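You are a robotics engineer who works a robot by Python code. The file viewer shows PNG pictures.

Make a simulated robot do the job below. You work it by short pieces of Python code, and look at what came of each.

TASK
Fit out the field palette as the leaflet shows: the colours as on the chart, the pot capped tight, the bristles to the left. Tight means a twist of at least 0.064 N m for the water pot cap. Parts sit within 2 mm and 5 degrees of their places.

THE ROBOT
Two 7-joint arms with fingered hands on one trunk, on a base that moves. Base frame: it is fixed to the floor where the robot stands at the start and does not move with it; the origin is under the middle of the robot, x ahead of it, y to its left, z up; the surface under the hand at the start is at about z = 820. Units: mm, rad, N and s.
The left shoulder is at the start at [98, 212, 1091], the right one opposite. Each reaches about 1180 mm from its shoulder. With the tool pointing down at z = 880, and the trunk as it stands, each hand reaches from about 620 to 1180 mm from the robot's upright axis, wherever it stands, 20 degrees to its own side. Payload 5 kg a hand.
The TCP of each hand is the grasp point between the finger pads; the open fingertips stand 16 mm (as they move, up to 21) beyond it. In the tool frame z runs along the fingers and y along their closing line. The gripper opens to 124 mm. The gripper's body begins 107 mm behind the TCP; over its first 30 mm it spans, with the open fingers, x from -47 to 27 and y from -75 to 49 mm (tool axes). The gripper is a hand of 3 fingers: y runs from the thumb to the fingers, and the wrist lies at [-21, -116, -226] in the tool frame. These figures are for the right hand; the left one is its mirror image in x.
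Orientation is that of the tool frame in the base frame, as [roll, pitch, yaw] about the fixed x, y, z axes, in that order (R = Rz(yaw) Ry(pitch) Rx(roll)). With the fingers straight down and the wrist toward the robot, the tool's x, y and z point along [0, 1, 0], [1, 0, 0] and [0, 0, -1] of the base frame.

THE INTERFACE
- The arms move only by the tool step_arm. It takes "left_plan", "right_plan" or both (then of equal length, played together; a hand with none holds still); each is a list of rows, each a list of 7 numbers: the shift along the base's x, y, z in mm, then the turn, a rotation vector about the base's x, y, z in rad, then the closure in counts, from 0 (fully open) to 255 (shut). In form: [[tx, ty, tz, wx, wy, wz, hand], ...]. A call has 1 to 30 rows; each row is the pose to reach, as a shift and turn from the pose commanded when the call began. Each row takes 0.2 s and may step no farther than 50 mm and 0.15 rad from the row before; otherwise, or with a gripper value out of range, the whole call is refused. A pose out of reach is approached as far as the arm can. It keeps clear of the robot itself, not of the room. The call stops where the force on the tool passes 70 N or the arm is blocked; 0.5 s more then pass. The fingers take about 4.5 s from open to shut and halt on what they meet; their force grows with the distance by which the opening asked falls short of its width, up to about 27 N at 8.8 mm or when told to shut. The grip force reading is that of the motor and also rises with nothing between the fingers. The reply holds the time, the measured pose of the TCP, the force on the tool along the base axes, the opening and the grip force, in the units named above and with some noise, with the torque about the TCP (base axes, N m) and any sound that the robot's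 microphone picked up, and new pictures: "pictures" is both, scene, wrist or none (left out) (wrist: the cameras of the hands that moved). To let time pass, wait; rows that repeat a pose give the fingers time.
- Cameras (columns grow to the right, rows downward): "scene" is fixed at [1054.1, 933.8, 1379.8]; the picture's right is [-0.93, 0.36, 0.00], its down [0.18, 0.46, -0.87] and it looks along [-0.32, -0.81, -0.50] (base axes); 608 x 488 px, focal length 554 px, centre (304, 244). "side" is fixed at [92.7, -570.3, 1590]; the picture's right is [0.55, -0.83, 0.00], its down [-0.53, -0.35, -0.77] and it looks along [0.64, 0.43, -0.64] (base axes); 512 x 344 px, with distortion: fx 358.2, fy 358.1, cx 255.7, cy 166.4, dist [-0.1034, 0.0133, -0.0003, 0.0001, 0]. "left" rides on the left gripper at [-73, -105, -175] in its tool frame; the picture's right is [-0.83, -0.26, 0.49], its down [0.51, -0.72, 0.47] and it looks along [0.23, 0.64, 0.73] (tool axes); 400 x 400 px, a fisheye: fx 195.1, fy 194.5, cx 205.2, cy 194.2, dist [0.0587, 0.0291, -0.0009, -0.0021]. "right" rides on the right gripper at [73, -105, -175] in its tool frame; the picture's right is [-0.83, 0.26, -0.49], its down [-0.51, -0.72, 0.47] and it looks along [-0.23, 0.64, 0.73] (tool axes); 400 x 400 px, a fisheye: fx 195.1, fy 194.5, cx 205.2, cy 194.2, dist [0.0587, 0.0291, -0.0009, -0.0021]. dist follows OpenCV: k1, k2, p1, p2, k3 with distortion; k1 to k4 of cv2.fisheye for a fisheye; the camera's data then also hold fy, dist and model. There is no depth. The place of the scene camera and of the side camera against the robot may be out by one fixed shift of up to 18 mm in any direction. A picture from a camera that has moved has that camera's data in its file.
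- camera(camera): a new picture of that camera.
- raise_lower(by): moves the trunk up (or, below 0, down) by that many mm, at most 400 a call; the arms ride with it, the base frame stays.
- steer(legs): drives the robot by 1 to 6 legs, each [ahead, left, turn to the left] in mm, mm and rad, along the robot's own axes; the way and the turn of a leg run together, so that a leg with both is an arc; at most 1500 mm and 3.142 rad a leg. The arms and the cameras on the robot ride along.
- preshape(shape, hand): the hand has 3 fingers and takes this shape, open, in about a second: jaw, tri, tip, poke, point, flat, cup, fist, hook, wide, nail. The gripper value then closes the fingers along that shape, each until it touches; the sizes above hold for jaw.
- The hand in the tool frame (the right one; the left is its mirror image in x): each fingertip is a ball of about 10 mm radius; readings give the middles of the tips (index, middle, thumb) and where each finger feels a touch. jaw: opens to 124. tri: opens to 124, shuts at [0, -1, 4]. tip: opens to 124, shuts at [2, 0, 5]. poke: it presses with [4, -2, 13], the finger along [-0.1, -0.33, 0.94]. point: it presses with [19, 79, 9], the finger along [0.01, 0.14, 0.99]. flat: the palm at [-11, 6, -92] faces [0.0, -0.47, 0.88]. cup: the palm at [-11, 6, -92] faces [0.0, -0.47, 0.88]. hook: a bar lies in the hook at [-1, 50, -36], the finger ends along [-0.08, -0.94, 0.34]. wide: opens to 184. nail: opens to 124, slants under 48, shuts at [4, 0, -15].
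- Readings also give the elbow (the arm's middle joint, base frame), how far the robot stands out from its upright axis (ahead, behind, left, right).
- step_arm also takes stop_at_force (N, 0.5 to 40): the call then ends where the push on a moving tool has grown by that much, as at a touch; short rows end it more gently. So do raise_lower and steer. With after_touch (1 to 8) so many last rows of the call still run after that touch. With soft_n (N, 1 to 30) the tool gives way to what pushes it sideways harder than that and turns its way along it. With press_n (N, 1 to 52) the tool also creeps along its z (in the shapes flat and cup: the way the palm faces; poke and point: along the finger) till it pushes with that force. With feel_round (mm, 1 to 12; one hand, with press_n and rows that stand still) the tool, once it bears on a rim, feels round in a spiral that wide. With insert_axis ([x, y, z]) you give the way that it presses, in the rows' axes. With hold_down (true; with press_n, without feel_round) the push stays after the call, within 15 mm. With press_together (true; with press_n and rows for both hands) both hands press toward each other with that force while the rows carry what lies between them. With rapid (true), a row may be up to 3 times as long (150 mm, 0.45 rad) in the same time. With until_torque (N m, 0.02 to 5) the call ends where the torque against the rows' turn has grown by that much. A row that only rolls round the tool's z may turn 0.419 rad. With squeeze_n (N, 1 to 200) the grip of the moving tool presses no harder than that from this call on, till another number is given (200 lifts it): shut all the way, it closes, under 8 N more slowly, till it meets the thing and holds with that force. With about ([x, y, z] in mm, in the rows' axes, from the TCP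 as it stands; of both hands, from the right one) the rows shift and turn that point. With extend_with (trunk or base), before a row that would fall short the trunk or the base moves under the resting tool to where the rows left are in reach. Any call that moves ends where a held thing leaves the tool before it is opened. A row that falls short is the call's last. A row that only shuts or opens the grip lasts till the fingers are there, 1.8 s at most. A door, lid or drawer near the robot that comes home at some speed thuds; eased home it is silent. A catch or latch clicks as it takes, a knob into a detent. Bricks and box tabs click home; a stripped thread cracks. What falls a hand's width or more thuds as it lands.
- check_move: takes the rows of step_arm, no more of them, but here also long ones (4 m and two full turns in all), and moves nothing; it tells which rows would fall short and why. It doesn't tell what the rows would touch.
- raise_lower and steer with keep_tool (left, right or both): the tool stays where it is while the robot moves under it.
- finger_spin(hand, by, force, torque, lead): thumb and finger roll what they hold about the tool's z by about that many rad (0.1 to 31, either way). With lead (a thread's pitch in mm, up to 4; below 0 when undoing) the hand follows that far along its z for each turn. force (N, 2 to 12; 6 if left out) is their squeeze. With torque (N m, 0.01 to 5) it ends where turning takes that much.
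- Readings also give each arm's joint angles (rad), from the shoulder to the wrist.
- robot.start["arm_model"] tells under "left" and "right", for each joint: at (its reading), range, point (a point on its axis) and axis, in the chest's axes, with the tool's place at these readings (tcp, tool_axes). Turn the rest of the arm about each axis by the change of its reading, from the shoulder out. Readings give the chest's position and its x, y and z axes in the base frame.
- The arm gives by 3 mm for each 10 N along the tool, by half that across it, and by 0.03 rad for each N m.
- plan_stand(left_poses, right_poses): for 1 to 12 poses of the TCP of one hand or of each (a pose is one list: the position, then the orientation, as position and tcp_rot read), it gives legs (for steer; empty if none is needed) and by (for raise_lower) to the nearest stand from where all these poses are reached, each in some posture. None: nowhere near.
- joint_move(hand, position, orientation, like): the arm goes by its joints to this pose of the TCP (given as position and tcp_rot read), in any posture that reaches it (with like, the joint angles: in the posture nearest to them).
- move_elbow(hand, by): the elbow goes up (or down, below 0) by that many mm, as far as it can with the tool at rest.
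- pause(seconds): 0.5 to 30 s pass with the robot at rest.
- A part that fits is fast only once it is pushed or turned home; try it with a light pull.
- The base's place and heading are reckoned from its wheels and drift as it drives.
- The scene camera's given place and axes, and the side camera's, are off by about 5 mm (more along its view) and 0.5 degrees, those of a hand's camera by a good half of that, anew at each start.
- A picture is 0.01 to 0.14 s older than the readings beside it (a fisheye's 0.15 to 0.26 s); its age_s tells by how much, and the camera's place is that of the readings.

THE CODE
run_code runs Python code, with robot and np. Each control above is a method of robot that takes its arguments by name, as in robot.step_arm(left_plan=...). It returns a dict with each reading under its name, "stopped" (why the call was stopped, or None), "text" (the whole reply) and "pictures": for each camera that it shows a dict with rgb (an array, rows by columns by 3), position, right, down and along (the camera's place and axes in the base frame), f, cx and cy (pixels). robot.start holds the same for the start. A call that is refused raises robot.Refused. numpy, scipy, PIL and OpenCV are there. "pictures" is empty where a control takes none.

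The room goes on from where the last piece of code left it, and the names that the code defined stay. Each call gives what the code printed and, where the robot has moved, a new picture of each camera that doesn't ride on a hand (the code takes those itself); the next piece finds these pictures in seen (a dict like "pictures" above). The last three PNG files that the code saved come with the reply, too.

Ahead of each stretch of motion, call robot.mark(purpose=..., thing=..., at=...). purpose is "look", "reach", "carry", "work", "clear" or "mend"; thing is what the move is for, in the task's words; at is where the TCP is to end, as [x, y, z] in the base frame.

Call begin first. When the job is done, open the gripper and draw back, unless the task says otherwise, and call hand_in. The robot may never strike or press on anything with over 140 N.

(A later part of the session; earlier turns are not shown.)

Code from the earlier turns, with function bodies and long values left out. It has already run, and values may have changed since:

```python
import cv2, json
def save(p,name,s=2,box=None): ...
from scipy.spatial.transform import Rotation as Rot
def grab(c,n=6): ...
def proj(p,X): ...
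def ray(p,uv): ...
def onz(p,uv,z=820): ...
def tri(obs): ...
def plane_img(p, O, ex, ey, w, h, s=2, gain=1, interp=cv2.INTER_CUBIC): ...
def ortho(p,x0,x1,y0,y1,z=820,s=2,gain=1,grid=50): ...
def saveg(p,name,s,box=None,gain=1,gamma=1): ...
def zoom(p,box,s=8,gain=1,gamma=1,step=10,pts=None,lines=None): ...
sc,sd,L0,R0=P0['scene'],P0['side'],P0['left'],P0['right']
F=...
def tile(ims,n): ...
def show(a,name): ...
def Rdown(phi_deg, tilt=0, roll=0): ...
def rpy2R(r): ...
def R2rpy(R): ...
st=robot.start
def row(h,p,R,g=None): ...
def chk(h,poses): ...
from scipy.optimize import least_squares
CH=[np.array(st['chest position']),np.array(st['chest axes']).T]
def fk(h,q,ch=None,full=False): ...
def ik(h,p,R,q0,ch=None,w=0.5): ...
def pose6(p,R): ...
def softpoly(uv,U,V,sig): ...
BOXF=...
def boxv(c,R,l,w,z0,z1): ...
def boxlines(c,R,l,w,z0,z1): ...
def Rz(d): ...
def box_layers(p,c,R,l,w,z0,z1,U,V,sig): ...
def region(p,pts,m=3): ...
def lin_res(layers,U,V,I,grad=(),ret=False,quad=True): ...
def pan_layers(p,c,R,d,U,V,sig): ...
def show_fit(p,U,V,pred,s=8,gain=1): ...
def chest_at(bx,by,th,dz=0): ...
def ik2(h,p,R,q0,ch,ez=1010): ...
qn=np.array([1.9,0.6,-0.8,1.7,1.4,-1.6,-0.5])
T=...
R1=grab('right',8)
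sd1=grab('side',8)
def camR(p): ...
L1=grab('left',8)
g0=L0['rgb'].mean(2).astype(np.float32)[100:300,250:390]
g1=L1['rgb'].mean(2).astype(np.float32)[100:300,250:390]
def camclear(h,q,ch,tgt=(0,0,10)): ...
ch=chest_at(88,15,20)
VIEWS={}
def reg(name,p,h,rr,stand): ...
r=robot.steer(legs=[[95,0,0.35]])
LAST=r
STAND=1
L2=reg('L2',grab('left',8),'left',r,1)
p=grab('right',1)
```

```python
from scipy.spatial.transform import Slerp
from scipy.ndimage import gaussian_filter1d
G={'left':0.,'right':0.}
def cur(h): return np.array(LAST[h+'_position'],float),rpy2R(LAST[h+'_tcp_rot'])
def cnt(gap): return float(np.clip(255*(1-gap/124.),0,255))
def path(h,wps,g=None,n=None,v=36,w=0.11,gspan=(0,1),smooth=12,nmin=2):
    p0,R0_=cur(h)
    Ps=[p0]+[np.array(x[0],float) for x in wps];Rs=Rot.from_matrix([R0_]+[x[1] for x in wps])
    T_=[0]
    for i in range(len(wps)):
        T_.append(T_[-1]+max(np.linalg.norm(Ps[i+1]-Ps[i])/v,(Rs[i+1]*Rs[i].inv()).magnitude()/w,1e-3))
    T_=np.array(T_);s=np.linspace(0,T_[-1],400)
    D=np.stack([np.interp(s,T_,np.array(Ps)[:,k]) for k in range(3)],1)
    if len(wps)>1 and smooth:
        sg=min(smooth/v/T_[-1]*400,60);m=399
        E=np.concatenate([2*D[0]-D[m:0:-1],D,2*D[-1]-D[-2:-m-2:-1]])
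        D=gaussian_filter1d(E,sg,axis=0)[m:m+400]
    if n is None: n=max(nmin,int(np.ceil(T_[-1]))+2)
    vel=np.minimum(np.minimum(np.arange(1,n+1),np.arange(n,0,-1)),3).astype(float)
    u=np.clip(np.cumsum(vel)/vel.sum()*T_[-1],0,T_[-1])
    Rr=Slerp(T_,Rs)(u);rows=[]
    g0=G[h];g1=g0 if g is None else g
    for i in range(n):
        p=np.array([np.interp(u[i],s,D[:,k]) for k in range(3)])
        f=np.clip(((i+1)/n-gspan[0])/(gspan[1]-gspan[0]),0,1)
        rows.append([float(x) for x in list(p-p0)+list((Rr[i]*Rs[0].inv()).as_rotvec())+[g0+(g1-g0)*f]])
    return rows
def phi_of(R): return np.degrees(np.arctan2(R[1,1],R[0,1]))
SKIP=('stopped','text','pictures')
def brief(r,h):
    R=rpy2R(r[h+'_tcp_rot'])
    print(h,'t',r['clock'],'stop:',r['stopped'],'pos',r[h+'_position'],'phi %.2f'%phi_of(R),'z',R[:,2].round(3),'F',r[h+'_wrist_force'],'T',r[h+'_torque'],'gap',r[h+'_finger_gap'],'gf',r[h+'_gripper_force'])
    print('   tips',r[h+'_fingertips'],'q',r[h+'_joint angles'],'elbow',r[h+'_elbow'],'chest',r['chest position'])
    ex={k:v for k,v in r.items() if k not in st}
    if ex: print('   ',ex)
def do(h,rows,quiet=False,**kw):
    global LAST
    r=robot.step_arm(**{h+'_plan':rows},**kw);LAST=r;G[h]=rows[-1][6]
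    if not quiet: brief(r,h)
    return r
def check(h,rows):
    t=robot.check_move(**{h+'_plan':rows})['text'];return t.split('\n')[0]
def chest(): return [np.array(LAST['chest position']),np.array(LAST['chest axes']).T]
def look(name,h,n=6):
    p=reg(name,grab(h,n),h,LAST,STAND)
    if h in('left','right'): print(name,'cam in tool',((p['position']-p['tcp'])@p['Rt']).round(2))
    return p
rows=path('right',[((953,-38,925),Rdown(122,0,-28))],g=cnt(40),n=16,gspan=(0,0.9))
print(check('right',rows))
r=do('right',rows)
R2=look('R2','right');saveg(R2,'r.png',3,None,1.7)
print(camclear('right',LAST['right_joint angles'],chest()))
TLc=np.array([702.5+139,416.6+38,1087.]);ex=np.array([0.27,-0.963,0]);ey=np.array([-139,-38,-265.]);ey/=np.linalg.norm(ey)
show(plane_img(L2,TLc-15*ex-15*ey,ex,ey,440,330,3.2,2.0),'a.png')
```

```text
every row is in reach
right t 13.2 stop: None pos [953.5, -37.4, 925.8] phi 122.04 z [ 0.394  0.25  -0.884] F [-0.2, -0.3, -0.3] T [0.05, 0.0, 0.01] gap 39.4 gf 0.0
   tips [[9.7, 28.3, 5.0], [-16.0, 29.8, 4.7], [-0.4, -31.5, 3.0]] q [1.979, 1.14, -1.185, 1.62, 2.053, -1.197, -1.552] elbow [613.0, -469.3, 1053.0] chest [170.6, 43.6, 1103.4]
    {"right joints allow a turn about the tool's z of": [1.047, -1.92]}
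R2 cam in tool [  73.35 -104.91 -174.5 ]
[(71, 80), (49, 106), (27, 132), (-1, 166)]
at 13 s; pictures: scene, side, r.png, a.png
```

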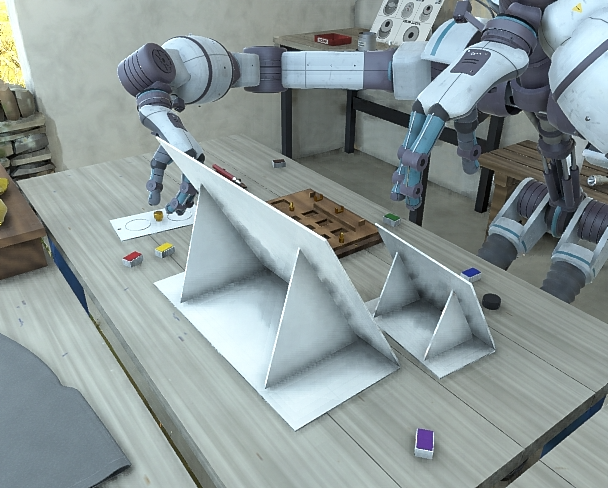

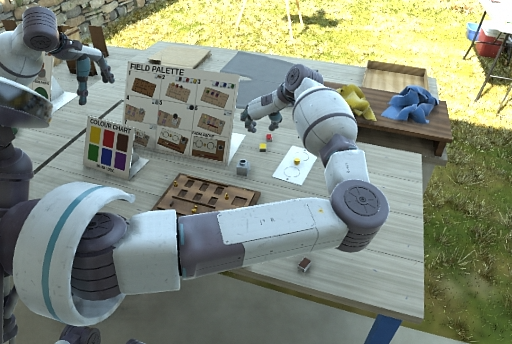

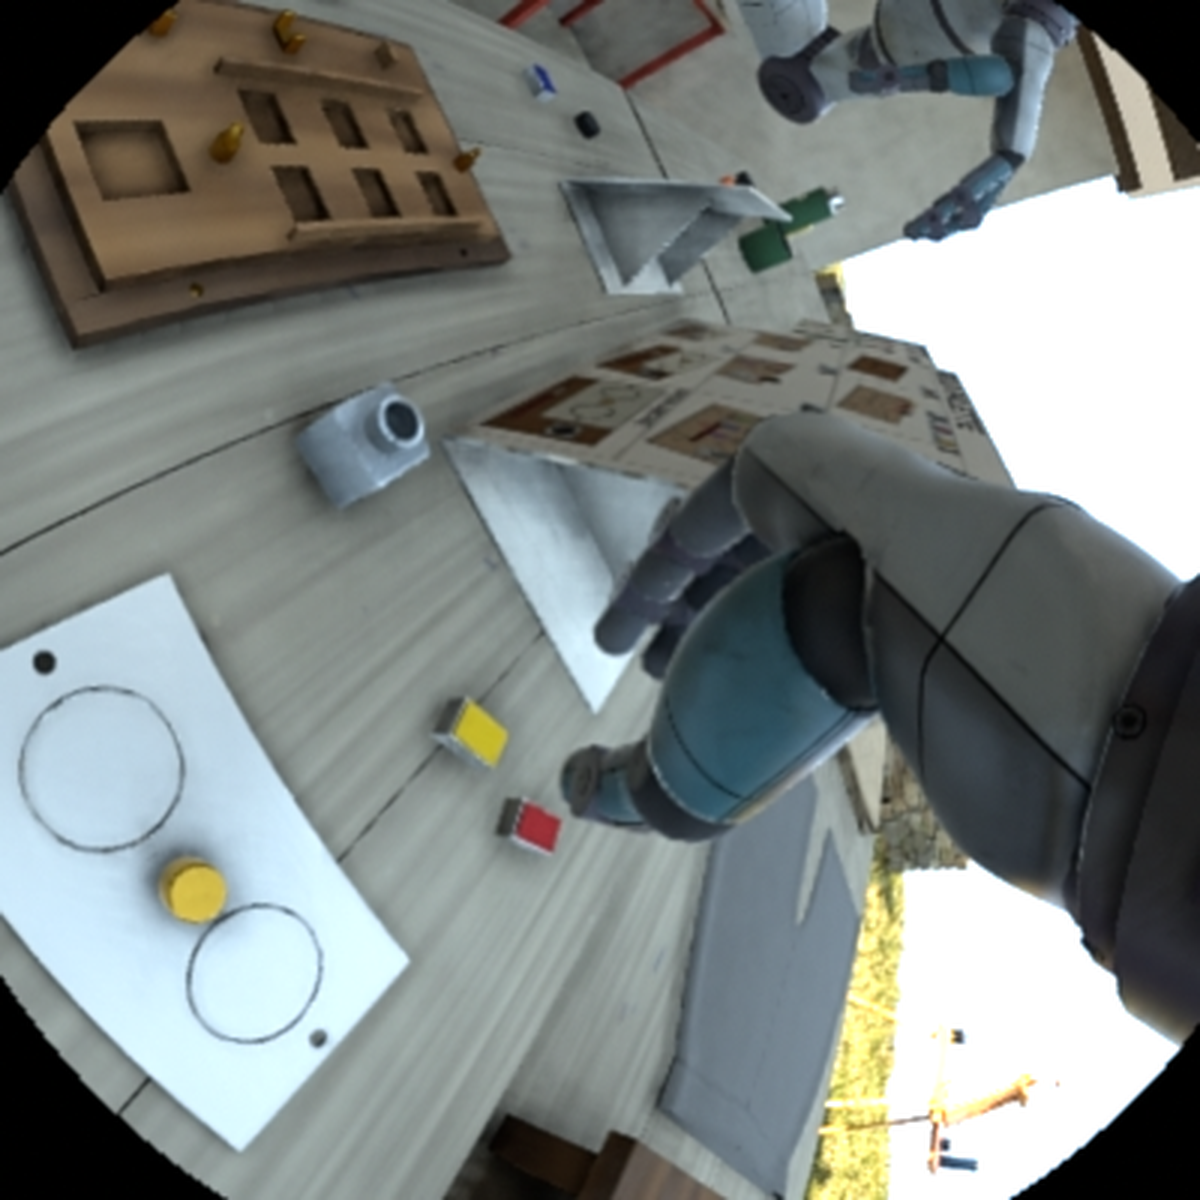

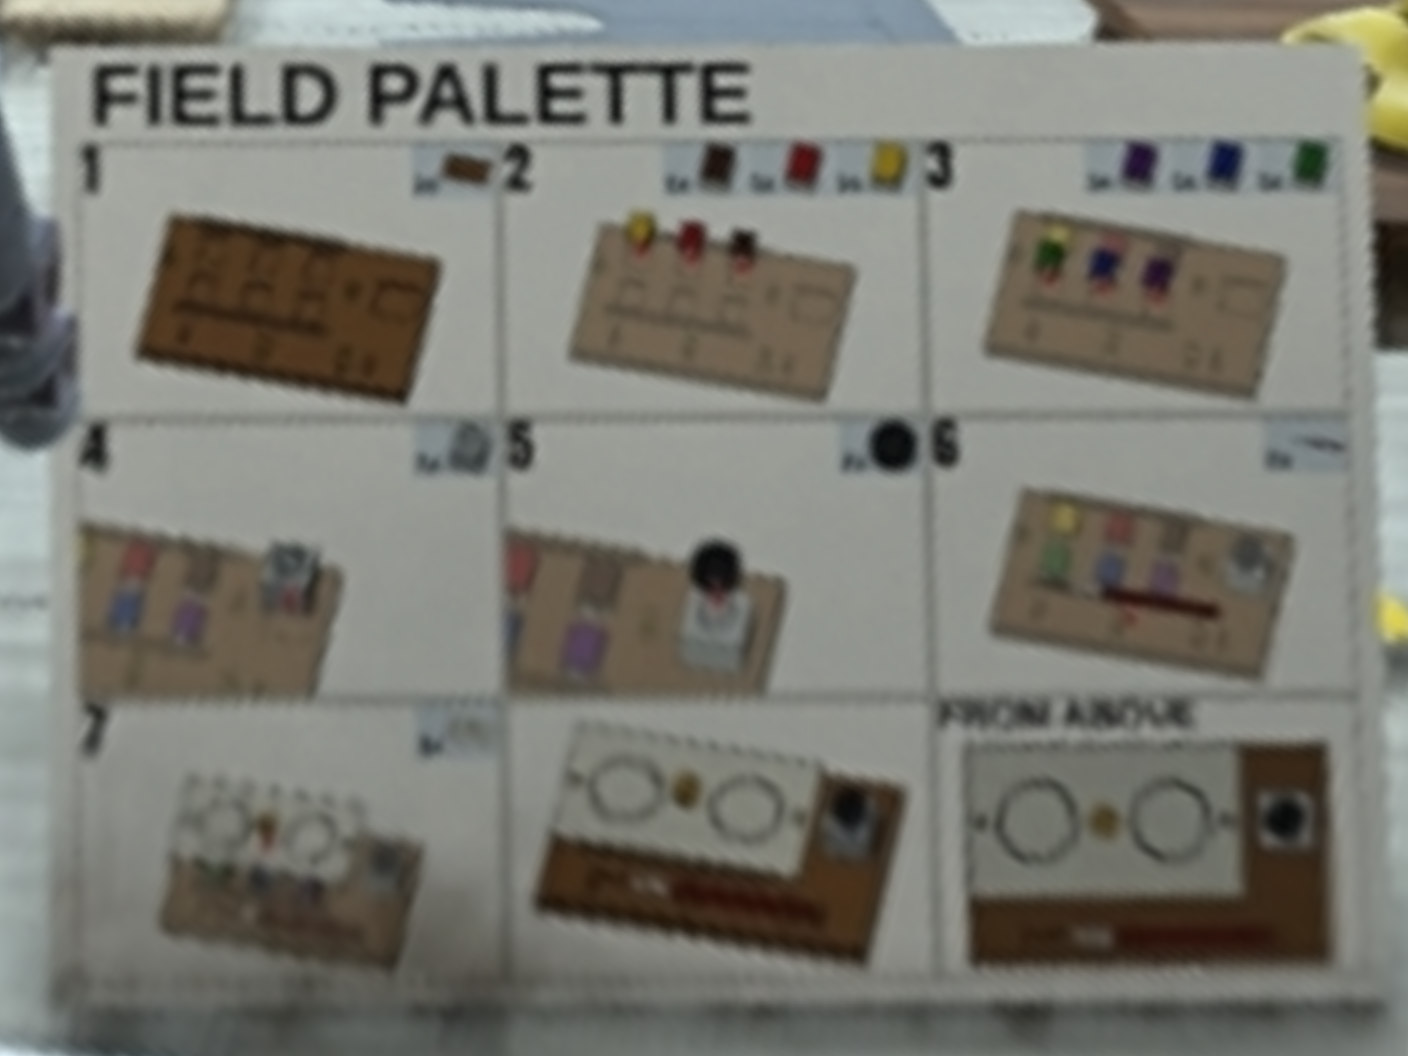

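```python
show(zoom(R2,(0,0,180,125),8,2.2),'a.png')
show(zoom(R2,(90,120,240,300),7,1.8,pts=[R2['tcp']+R2['Rt']@t for t in R2['tips']]),'b.png')
sc2=look('sc2','scene');sd2=look('sd2','side')
tp=[R2['tcp']+R2['Rt']@t for t in R2['tips']]
show(np.hstack([zoom(sc2,(115,150,215,275),7,pts=tp),zoom(sd2,(220,75,320,200),7,pts=tp)]),'c.png')
```

```text
at 13 s; pictures: a.png, b.png, c.png
```

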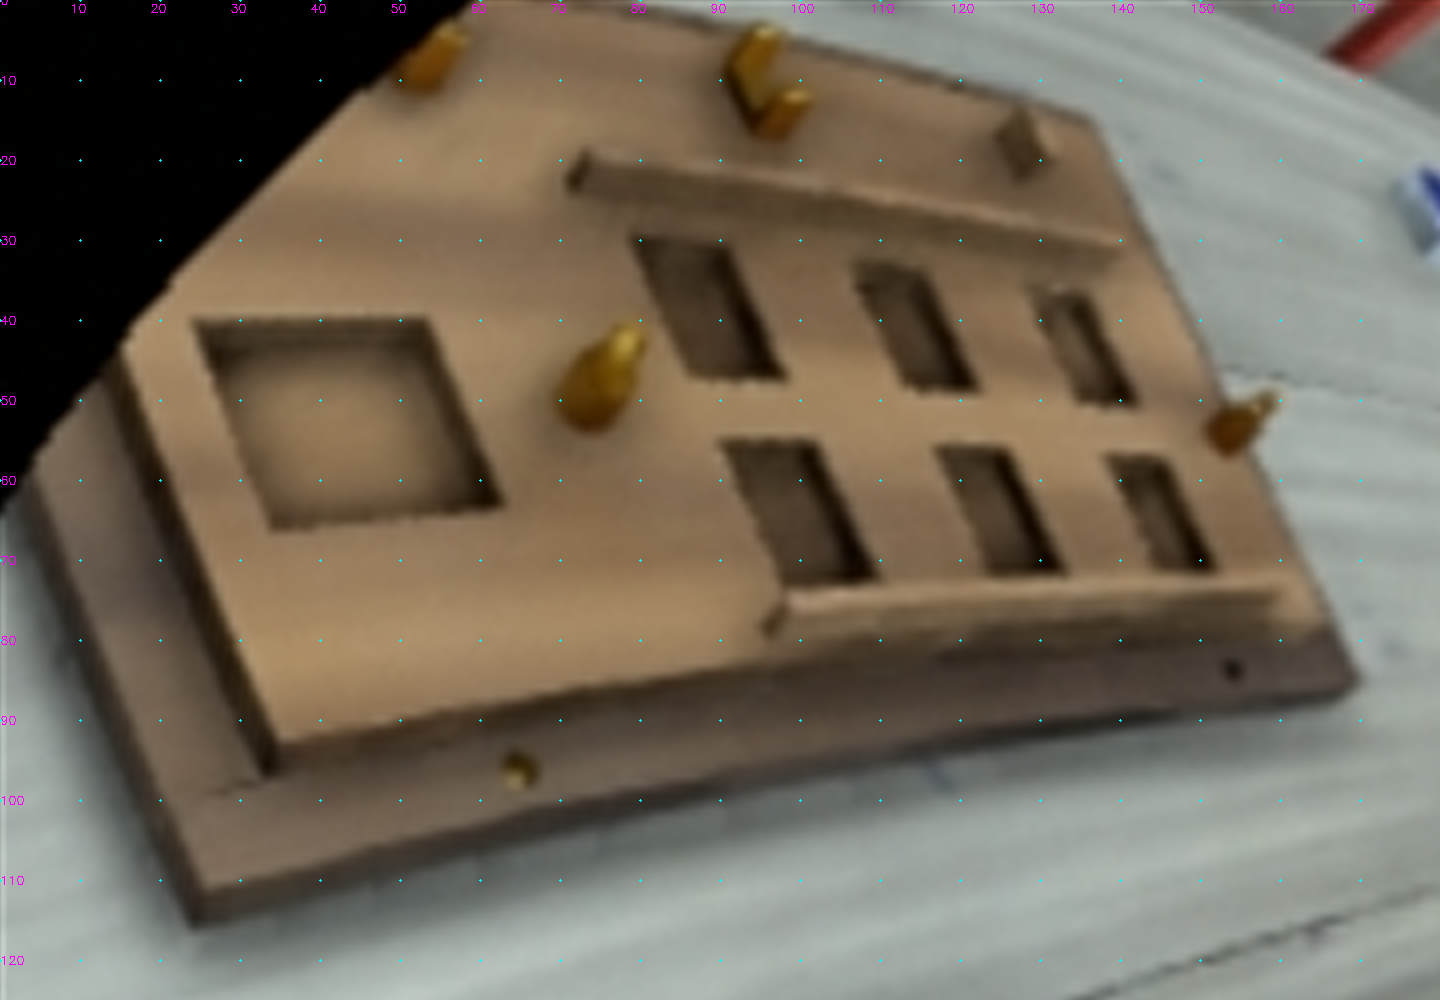

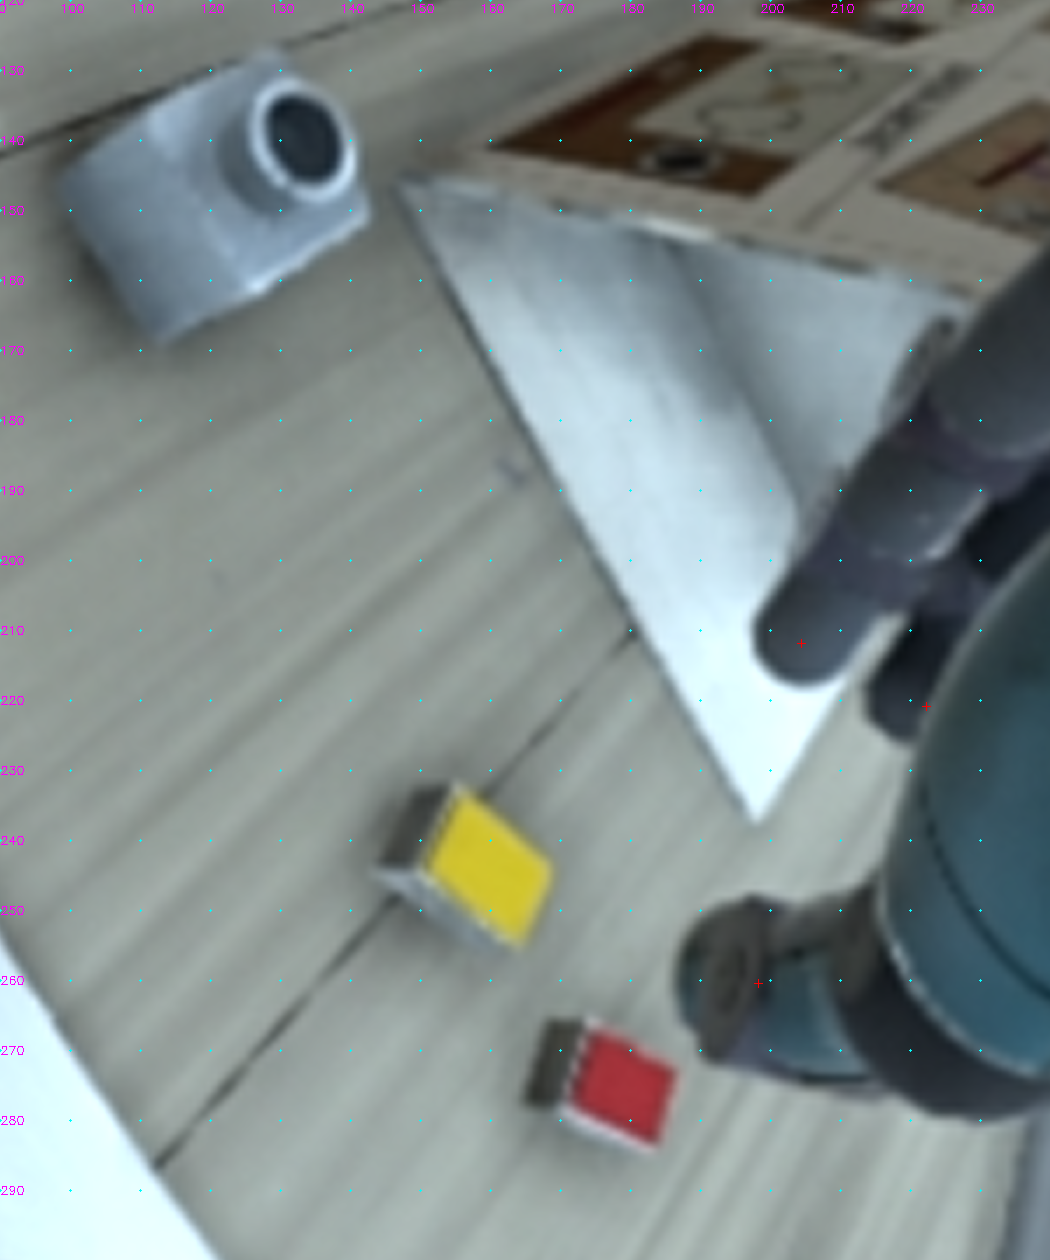

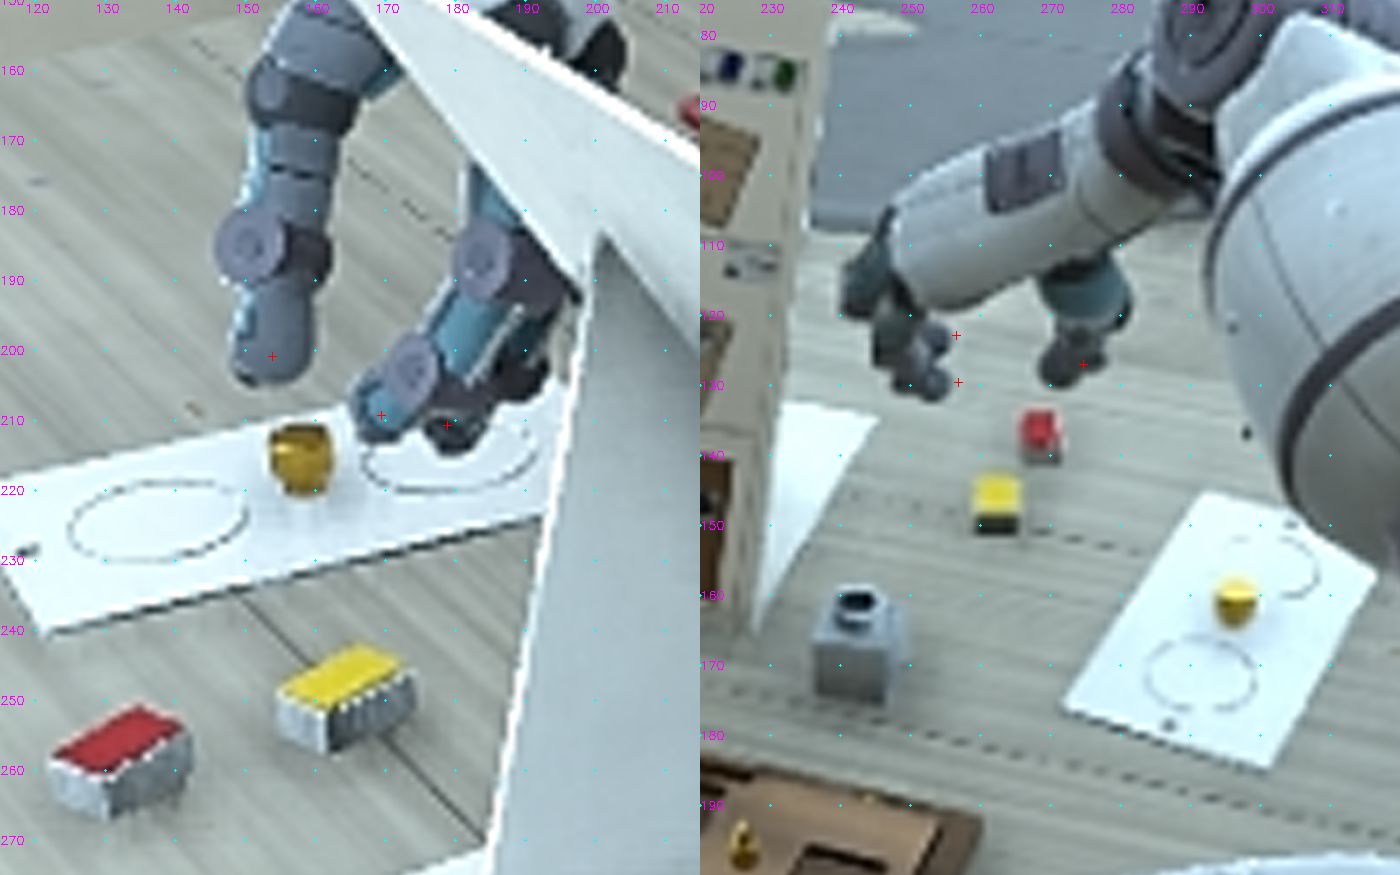

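```python
print(proj(R2,np.array(tp)))
def pocket_layers(p,c,R,l,w,d,U,V,sig):
    v=boxv(c,R,l,w,-d,0);uv=proj(p,v)
    op=softpoly(uv[BOXF[5][0]],U,V,sig);out=[]
    for idx,n in BOXF[:5]:
        if -(R@np.array(n))@(p['position']-v[idx].mean(0))>0: out.append(softpoly(uv[idx],U,V,sig))
        else: out.append(np.zeros_like(U))
    fl=np.minimum(out[4],op);wl=np.array(out[:4]);ws=wl.sum(0)
    rest=op-fl;wl=wl/(ws+1e-3)*rest
    return list(wl)+[op-wl.sum(0)]
SIG={'left':0.65,'right':0.65,'scene':0.35,'side':0.5}
def coarse(fun,x0,rng,step):
    best=None
    for dx in np.arange(-rng,rng+.1,step):
        for dy in np.arange(-rng,rng+.1,step):
            x=np.array(x0,float);x[0]+=dx;x[1]+=dy;c=np.sum(fun(x)**2)
            if best is None or c<best[0]: best=(c,x)
    return best[1]
def fit_pocket(p,c,yaw,dims,free=False,m=2,search=0):
    c=np.array(c,float);sig=SIG[p['hand']]
    if search:
        U,V,I=region(p,boxv(c,Rz(yaw),dims[0]+1.6*search,dims[1]+2*search,0,0),1)
        x=coarse(lambda x:lin_res([softpoly(proj(p,boxv([x[0],x[1],c[2]],Rz(yaw),dims[0],dims[1],0,0))[BOXF[5][0]],U,V,sig)],U,V,I,quad=False),c[:2],search,1.5);c[:2]=x
    x0=np.array([c[0],c[1],yaw,*dims,sig]);x=x0.copy()
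    W=np.array([0,0,3,3,3,3,30]) if free else np.array([0,0,300,300,300,300,300])
    for it in range(2):
        U,V,I=region(p,boxv([x[0],x[1],c[2]],Rz(yaw),dims[0],dims[1],0,0),m)
        lay=lambda x:pocket_layers(p,[x[0],x[1],c[2]],Rz(x[2]),x[3],x[4],x[5],U,V,x[6])
        s=least_squares(lambda x:np.r_[lin_res(lay(x),U,V,I,grad=(4,)),(x-x0)*W],x,x_scale=[1,1,1,1,1,1,.1]);x=s.x
    return x,np.std(s.fun),show_fit(p,U,V,lin_res(lay(x),U,V,I,grad=(4,),ret=True)[0],6,2 if p['hand'] in('left','right') else 1.2)
def o2w(px,py,ox,oy): return np.array([790-(py-oy)/2.5,140-(px-ox)/2.5,838])
init={'L0':dict(p11=o2w(222,295,0,0),p12=o2w(342,265,0,0),p13=o2w(464,234,0,0),p21=o2w(251,411,0,0),p22=o2w(371,379,0,0),p23=o2w(492,348,0,0),rec=o2w(660,245,0,0)),
'R0':dict(p11=o2w(1058,285,850,0),p12=o2w(1177,252,850,0),p13=o2w(1298,219,850,0),p22=o2w(1206,368,850,0),p23=o2w(1328,335,850,0),rec=o2w(1494,231,850,0)),
'sd':dict(p11=o2w(199,1013,0,700),p12=o2w(322,980,0,700),p13=o2w(442,948,0,700),rec=o2w(640,957,0,700)),
'sc':dict(p22=o2w(1233,1080,850,700),p23=o2w(1356,1049,850,700)),
'R2':{k:onz(R2,uv,840) for k,uv in dict(rec=(44,52),p13=(100,64),p12=(125,64),p11=(145,64),p23=(89,39),p22=(114.5,41),p21=(135.5,43.5)).items()}}
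OBS={}
ims=[]
for vn,d in init.items():
    p=VIEWS[vn]
    for k,c in d.items():
        c=onz(p,proj(p,c),840)
        x,e,im=fit_pocket(p,c,14.4,(37,37,6) if k=='rec' else (33,22,6),free=True)
        OBS[(vn,k)]=proj(p,[x[0],x[1],840]);print(vn,k,x.round(2).tolist(),round(e,1))
        if vn in('L0','R2'): ims.append(im)
show(tile(ims,3),'a.png')
ims=[]
PD=[32,21,13.5,1.0,1.0]
def fit_pan(p,c0,yaw,free=False,m=3,search=0,wy=0):
    c0=np.array(c0,float);sig=SIG[p['hand']]
    if search:
        U,V,I=region(p,boxv(c0,Rz(yaw),32+2*search,21+2*search,0,14),1)
        c0[:2]=coarse(lambda x:lin_res(pan_layers(p,[x[0],x[1],c0[2]],Rz(yaw),PD,U,V,sig),U,V,I),c0[:2],search,1.5)
    x0=np.array([c0[0],c0[1],yaw,*PD,sig]);x=x0.copy()
    W=np.array([0,0,wy,5,5,5,30,30,50]) if free else np.array([0,0,wy,500,500,500,900,900,900])
    for it in range(2):
        U,V,I=region(p,boxv([x[0],x[1],c0[2]],Rz(x[2]),32,21,0,14.5),m)
        lay=lambda x:pan_layers(p,[x[0],x[1],c0[2]],Rz(x[2]),x[3:8],U,V,x[8])
        s=least_squares(lambda x:np.r_[lin_res(lay(x),U,V,I),(x-x0)*W],x,x_scale=[1,1,1,1,1,1,.3,.3,.1]);x=s.x
    return x,np.std(s.fun),show_fit(p,U,V,lin_res(lay(x),U,V,I,ret=True)[0],7,2 if p['hand'] in('left','right') else 1)
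YAW=dict(yellow=31,red=36,brown=-3,green=111,blue=11,purple=55.4)
extra={'yellow':[(R2,(160,244))],'red':[(R2,(179,275))],'blue':[(L2,(326,355.5))]}
for k in YAW:
    for p,uv in F[k]+extra.get(k,[]):
        if p is sd: p=sd1
        c0=onz(p,uv,834.5);c0[2]=820
        x,e,im=fit_pan(p,c0,YAW[k],free=p['name'] in('R2','L2'),wy=0 if p['name'] in('R2','L2','sc') else 10)
        OBS[(p['name'],k)]=proj(p,[x[0],x[1],820+x[5]+x[7]]);print(p['name'],k,x.round(2).tolist(),round(e,1))
        if p['name'] in('R2','L2','R0'): ims.append(im)
show(tile(ims,3),'b.png')
```

```text
[[204.49768779 211.7966645 ]
 [222.30690401 220.79410061]
 [198.29531724 260.4826179 ]]
L0 p11 [673.4, 52.66, 13.8, 41.23, 23.16, 5.38, 0.89] 3.8
L0 p12 [683.2, 3.53, 14.41, 33.67, 22.01, 3.58, 0.49] 2.8
L0 p13 [697.99, -43.57, 14.52, 41.79, 23.66, 4.41, 0.81] 4.1
L0 p21 [622.64, 40.34, 14.04, 37.1, 22.63, 6.46, 1.07] 3.2
L0 p22 [636.8, -8.06, 15.7, 34.34, 22.09, 5.52, 0.72] 2.9
L0 p23 [650.02, -55.93, 14.2, 33.12, 21.94, 5.6, 0.63] 2.2
L0 rec [690.28, -121.82, 14.73, 37.46, 38.42, 4.59, 0.78] 5.0
R0 p11 [675.6, 57.11, 14.29, 34.03, 20.4, 5.23, 0.57] 3.6
R0 p12 [687.99, 8.37, 15.4, 33.24, 21.56, 6.17, 0.51] 3.5
R0 p13 [701.09, -39.76, 15.43, 33.55, 21.5, 6.5, 0.55] 3.4
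R0 p22 [642.09, -4.41, 15.56, 34.93, 21.93, 5.28, 0.7] 2.7
R0 p23 [655.16, -52.2, 14.68, 34.41, 22.13, 7.56, 0.59] 2.4
R0 rec [697.23, -118.76, 15.27, 39.42, 38.41, 13.69, 0.59] 4.5
sd p11 [662.95, 58.65, 15.53, 32.41, 22.78, 4.46, 0.29] 11.7
sd p12 [675.71, 9.91, 14.36, 33.7, 21.96, 6.97, 0.18] 9.5
sd p13 [689.08, -38.11, 15.78, 32.27, 21.98, 6.34, 0.3] 11.7
sd rec [685.91, -116.86, 13.95, 38.28, 38.47, 7.14, 0.24] 6.6
sc p22 [639.35, -10.21, 13.93, 32.2, 22.29, 5.88, 0.26] 9.2
sc p23 [651.93, -59.51, 13.05, 32.15, 21.12, 5.95, 0.31] 8.0
R2 rec [694.62, -123.92, 14.92, 38.39, 38.47, 13.91, 0.66] 5.4
R2 p13 [696.2, -45.6, 15.37, 31.77, 22.22, 6.8, 0.59] 3.3
R2 p12 [683.16, 2.97, 15.26, 31.41, 21.62, 6.0, 0.6] 3.6
R2 p11 [669.7, 52.26, 14.67, 31.35, 21.55, 6.55, 0.56] 3.6
R2 p23 [652.25, -57.34, 14.78, 33.01, 22.07, 6.61, 0.55] 2.4
R2 p22 [639.32, -8.45, 15.75, 32.49, 21.13, 6.6, 0.6] 2.7
R2 p21 [625.47, 40.42, 17.42, 33.4, 22.18, 6.26, 0.62] 4.0
sc yellow [967.59, -36.83, 30.22, 31.97, 21.03, 13.5, 0.99, 1.01, 0.35] 18.9
sd yellow [962.49, -21.08, 31.66, 32.0, 21.01, 13.5, 1.0, 1.0, 0.49] 9.9
L0 yellow [967.19, -31.53, 31.07, 32.0, 21.0, 13.5, 1.0, 1.0, 0.66] 4.7
R0 yellow [975.46, -22.12, 32.32, 32.0, 21.0, 13.5, 1.0, 1.0, 0.66] 4.8
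R2 yellow [967.18, -28.8, 31.51, 31.91, 20.26, 14.93, 1.3, 0.49, 1.09] 4.5
sc red [1029.84, -25.5, 36.04, 31.99, 21.06, 13.51, 0.97, 1.03, 0.38] 16.6
sd red [1023.8, -7.56, 36.53, 32.0, 21.0, 13.49, 1.0, 1.0, 0.49] 11.1
L0 red [1028.49, -18.05, 35.78, 32.0, 21.0, 13.5, 1.0, 1.0, 0.65] 4.2
R0 red [1036.99, -9.24, 36.1, 32.0, 21.0, 13.5, 1.0, 1.0, 0.65] 3.5
R2 red [1029.55, -15.11, 38.9, 32.11, 20.66, 12.59, 0.52, 0.89, 0.81] 4.3
sc brown [608.93, -389.13, -6.44, 32.01, 21.02, 13.5, 0.98, 1.02, 0.29] 11.4
sd brown [603.77, -377.17, -4.98, 32.01, 21.01, 13.5, 0.99, 1.0, 0.46] 8.9
R0 brown [613.52, -378.66, -3.34, 32.0, 21.0, 13.5, 1.0, 1.0, 0.65] 3.3
sc green [488.74, 10.84, 110.74, 32.03, 21.02, 13.49, 0.98, 1.01, 0.31] 11.8
sd green [480.96, 19.66, 112.66, 32.0, 21.0, 13.5, 1.0, 1.0, 0.5] 9.7
L0 green [488.73, 13.58, 111.15, 32.0, 20.99, 13.5, 1.0, 1.0, 0.65] 3.7
sc blue [463.13, 256.76, 11.65, 32.0, 21.02, 13.47, 0.99, 1.0, 0.33] 26.2
sd blue [454.83, 265.02, 14.33, 32.0, 21.01, 13.5, 1.0, 1.0, 0.48] 8.9
L0 blue [464.88, 257.8, 10.66, 32.0, 21.0, 13.5, 1.0, 1.0, 0.65] 4.8
L2 blue [464.59, 256.14, 10.53, 31.67, 21.1, 14.23, 0.75, 1.35, 0.59] 4.5
sc purple [745.58, 551.23, 55.36, 32.0, 21.19, 13.38, 0.87, 1.03, 0.29] 13.0
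L0 purple [748.2, 549.75, 54.69, 32.0, 21.0, 13.5, 1.0, 1.0, 0.65] 3.5
at 13 s; pictures: a.png, b.png
```

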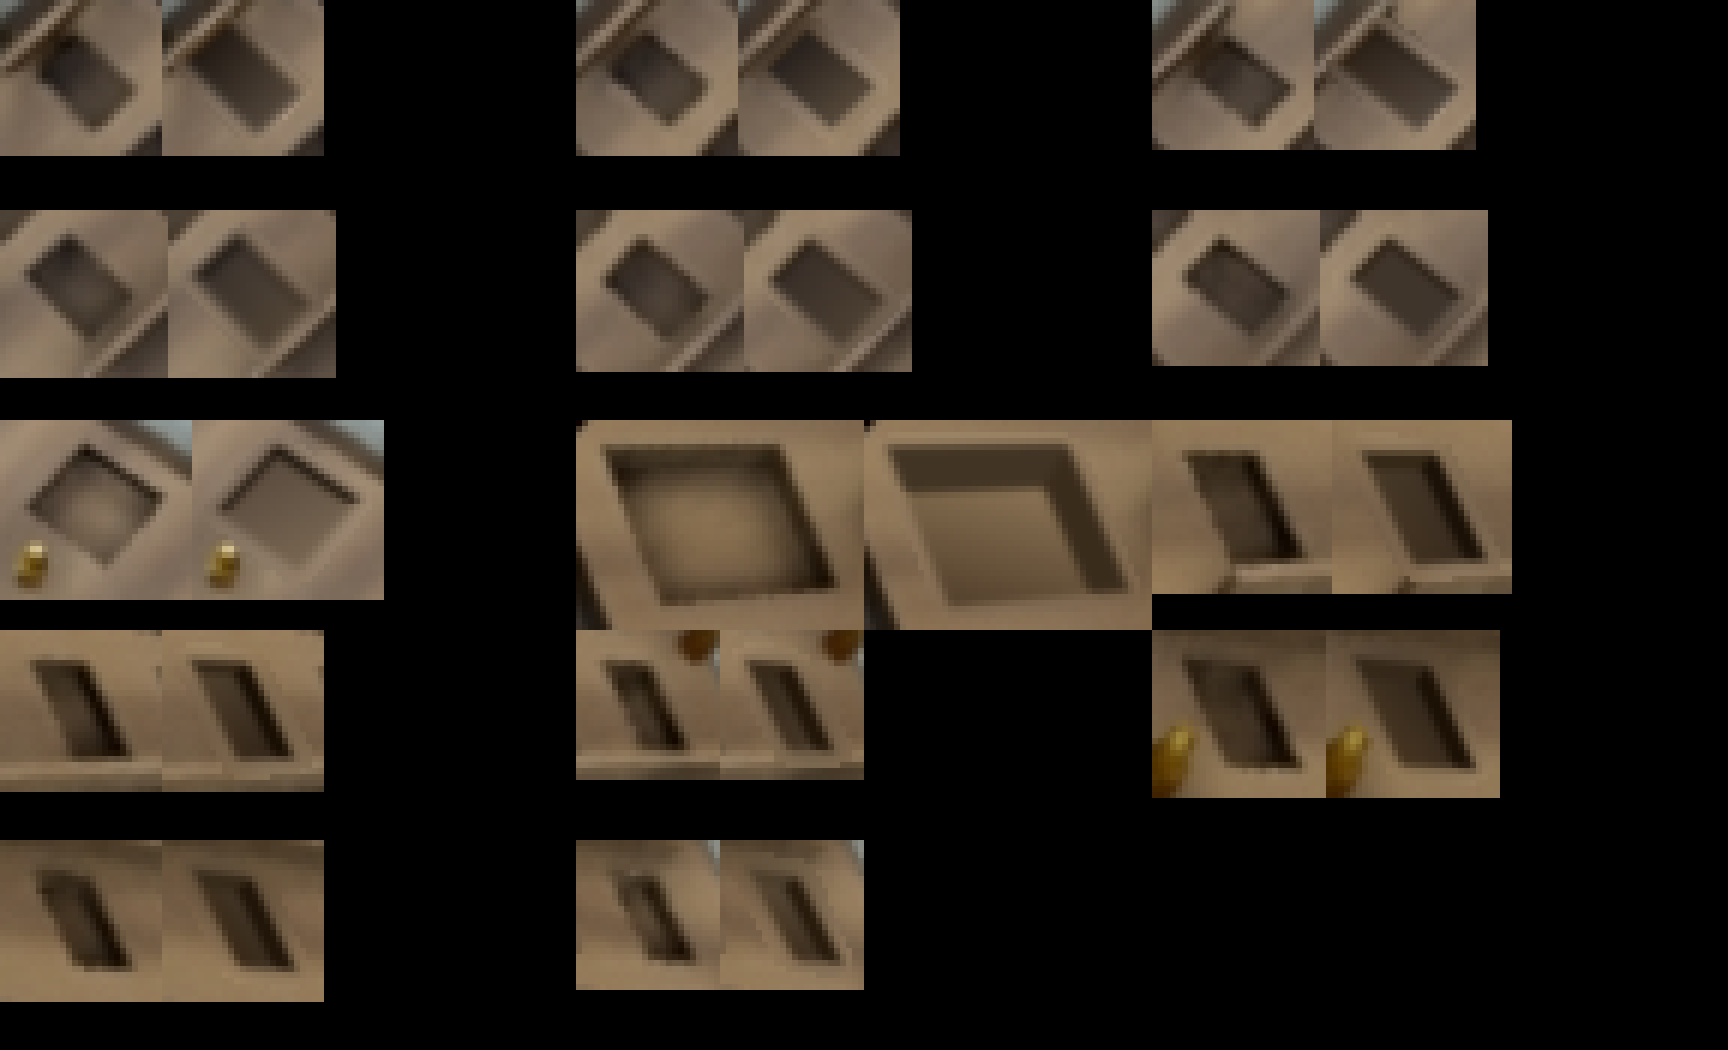

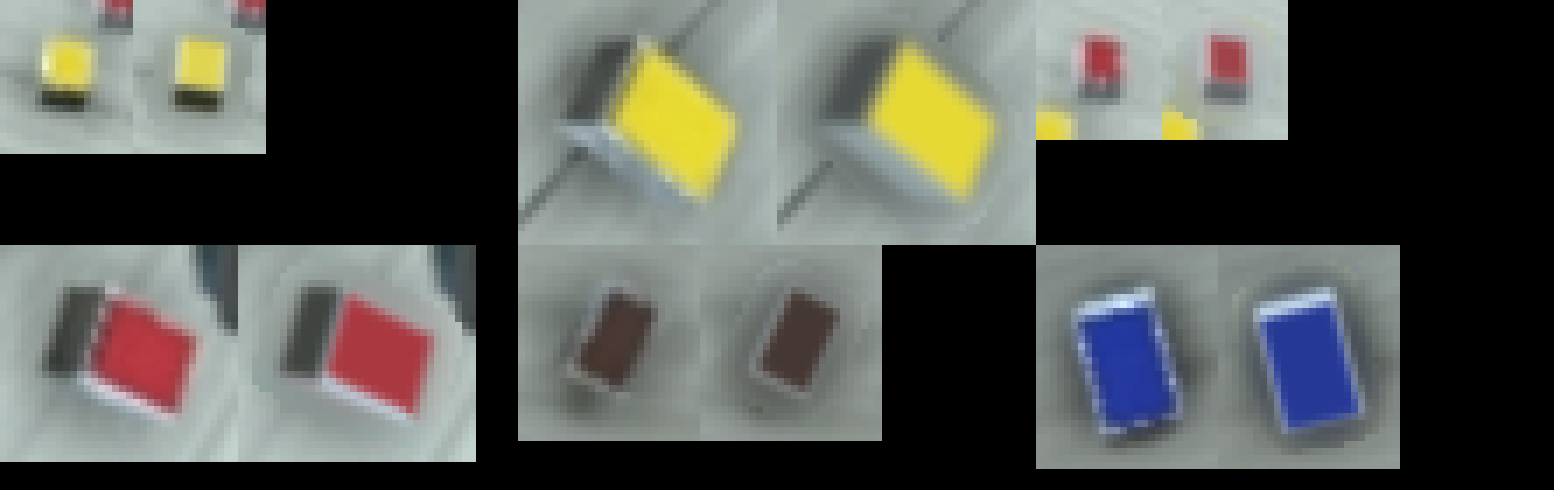

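```python
from scipy.ndimage import map_coordinates
def edge_pts(p,A,B,n=12,k=2.5,pol=0,trim=0.1,chan=None,minc=3):
    # pol>0: brighter on the left of A->B seen from above (world)
    A=np.array(A,float);B=np.array(B,float);g=p['rgb'].mean(2) if chan is None else p['rgb']@np.array(chan,float)
    out=[];d=(B-A)/np.linalg.norm(B-A);lft=np.cross([0,0,1],d)
    for t in np.linspace(trim,1-trim,n):
        X=A+(B-A)*t;u=proj(p,X);e=proj(p,X+d*0.5)-u;e/=np.linalg.norm(e);nn=np.array([-e[1],e[0]])
        if (proj(p,X+lft*0.5)-u)@nn<0: nn=-nn
        if p.get('model')=='fisheye' and np.hypot(u[0]-p['cx'],u[1]-p['cy'])>232: continue
        if min(u)<k+1 or u[0]>g.shape[1]-k-2 or u[1]>g.shape[0]-k-2: continue
        s=np.arange(-k-1,k+1.01,0.1);pr=0
        for o in(-1,0,1):
            q=u+o*e*0.7+s[:,None]*nn;pr=pr+map_coordinates(g,[q[:,1],q[:,0]],order=1)/3
        gr=gaussian_filter1d(pr,5,order=1)*10;gr=np.abs(gr) if pol==0 else gr*pol
        i=10+np.argmax(gr[10:-10])
        if i in(10,len(gr)-11) or gr[i]<minc: continue
        dd=0.5*(gr[i-1]-gr[i+1])/(gr[i-1]-2*gr[i]+gr[i+1])
        out.append([*(u+(s[i]+0.1*dd)*nn),gr[i],t])
    return np.array(out).reshape(-1,4)
def rline(P):
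    w=np.ones(len(P))
    for i in range(10):
        c=(P*w[:,None]).sum(0)/w.sum();_,_,vt=np.linalg.svd((P-c)*np.sqrt(w)[:,None]);n=vt[1];r=(P-c)@n
        sgm=max(np.median(abs(r))*1.5,0.1);w=1/(1+(r/sgm/1.5)**2)**2
    return n,n@c,sgm
def fit_quad(p,C,k=3,pol=0,n=20,rng=None):
    C=np.array(C,float);z=C[0,2]
    for it in range(2):
        Ls=[]
        for i in range(4):
            E=edge_pts(p,C[i],C[(i+1)%4],n,k if it==0 else 1.5,pol[i] if hasattr(pol,'__len__') else pol,trim=0.05)
            if len(E)<5:
                d=C[(i+1)%4]-C[i];nn=np.array([-d[1],d[0]])/np.linalg.norm(d);Ls.append((nn,nn@C[i,:2],-1));continue
            Ls.append(rline(np.array([onz(p,e[:2],z)[:2] for e in E])))
        C=np.array([[*np.linalg.solve([Ls[i-1][0],Ls[i][0]],[Ls[i-1][1],Ls[i][1]]),z] for i in range(4)])
    return C,[round(l[2],2) for l in Ls]
PC=np.array([[1044,-110,822],[857,-138,822],[871,-237,822],[1058,-211,822.]])  # FL,NL,NR,FR (ccw)
for vn,off,use in [('L0',(0,0),[0,1,2,3]),('R0',(8,9),[0,1,2,3]),('R2',(3,2),[0,1,3]),('sd2',(-4,8),[0,1,2,3]),('sc',(2,-7),[0,2,3])]:
    p=VIEWS[vn];C,sg=fit_quad(p,PC+[*off,0],4 if vn=='R2' else 2.5,1,30)
    print(vn,C[:,:2].round(1).tolist(),sg,np.linalg.norm(C-np.roll(C,-1,0),axis=1).round(1))
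    for i in use: OBS[(vn,'pl%d'%i)]=proj(p,C[i])
def circ(c,r,n=24,R=np.eye(3)):
    a=np.arange(n)*2*np.pi/n;return np.asarray(c,float)+np.stack([r*np.cos(a),r*np.sin(a),0*a],1)@R.T
def fit_rings(p,c,radii,m=2,wr=5):
    c=np.array(c,float);x0=np.array([c[0],c[1],*radii]);x=x0.copy();sig=SIG[p['hand']]
    for it in range(2):
        U,V,I=region(p,circ([x[0],x[1],c[2]],max(x[2:])),m)
        def lay(x):
            Ls=[softpoly(proj(p,circ([x[0],x[1],c[2]],r)),U,V,sig) for r in x[2:]]
            return [Ls[0]]+[Ls[i]-Ls[i-1] for i in range(1,len(Ls))]
        s=least_squares(lambda x:np.r_[lin_res(lay(x),U,V,I),(x-x0)[2:]*wr],x);x=s.x
    return x,np.std(s.fun),show_fit(p,U,V,lin_res(lay(x),U,V,I,ret=True)[0],7,2 if p['hand'] in('left','right') else 1)
ims=[]
for p,uv in [(sd2,(242.3,160.8)),(L0,(294.8,160.3)),(R0,(85.5,145)),(R2,(133.3,140))]:
    x,e,im=fit_rings(p,onz(p,uv,872),[7.5,10],1,30);print(p['name'],'pot',x.round(2),e);ims.append(im);OBS[(p['name'],'pot')]=proj(p,[x[0],x[1],872])
for p,uv in [(L0,(209,364.5)),(L2,(283.5,347.5))]:
    x,e,im=fit_rings(p,onz(p,uv,835),[15],2);print(p['name'],'cap',x.round(2),e);ims.append(im)
for k,uv in [('holeN',(14.3,220.5)),('holeF',(105.7,346))]:
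    x,e,im=fit_rings(R2,onz(R2,uv,822),[3.5],2);print(k,x.round(2),e);ims.append(im)
show(tile(ims,4),'a.png')
show(np.hstack([zoom(R2,(180,195,240,280),12,1.8,step=5),zoom(R0,(160,160,250,315),6.581,1.8,step=10,pts=[R0['tcp']+R0['Rt']@t for t in R0['tips']])[:1020]]),'b.png')
show(zoom(L2,(160,160,260,320),7,1.8,pts=[L2['tcp']+L2['Rt']@t for t in L2['tips']]),'c.png')
```

```text
L0 [[1043.4, -109.2], [856.9, -136.7], [871.1, -237.2], [1058.8, -211.0]] [np.float64(0.24), np.float64(0.17), np.float64(0.19), np.float64(0.3)] [188.6 101.5 189.5 102.9]
R0 [[1051.3, -100.4], [863.7, -128.4], [878.5, -230.2], [1067.5, -202.4]] [np.float64(0.17), np.float64(0.44), np.float64(0.3), np.float64(0.57)] [189.7 102.9 191.1 103.2]
R2 [[1043.8, -107.0], [856.8, -134.5], [872.3, -235.4], [1058.2, -208.0]] [0.1, 0.1, 0.1, 0.1] [189.1 102.1 187.8 102. ]
sd2 [[1038.4, -98.9], [853.0, -126.4], [867.6, -227.9], [1058.6, -201.1]] [np.float64(0.16), np.float64(0.5), np.float64(0.31), np.float64(0.68)] [187.4 102.5 192.9 104.2]
sc [[1043.7, -120.2], [860.3, -144.3], [870.2, -247.6], [1059.2, -223.0]] [np.float64(0.7), np.float64(0.55), np.float64(0.75), np.float64(0.14)] [185.  103.8 190.6 103.9]
sd2 pot [813.79 -39.76   7.55   9.54] 15.28224715141197
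L0 pot [822.46 -43.83   7.17   9.63] 10.397126438469872
R0 pot [827.35 -40.32   7.63   9.78] 6.057311037884231
R2 pot [826.23 -48.42   7.75   8.68] 5.365061060336558
L0 cap [481.04 334.09  13.59] 3.0027439845261785
L2 cap [482.11 333.33  15.39] 2.2177077255204694
holeN [ 873.56 -183.7     3.56] 2.699476594321206
holeF [1042.38 -158.81    3.64] 4.5220443450217465
at 13 s; pictures: a.png, b.png, c.png
```

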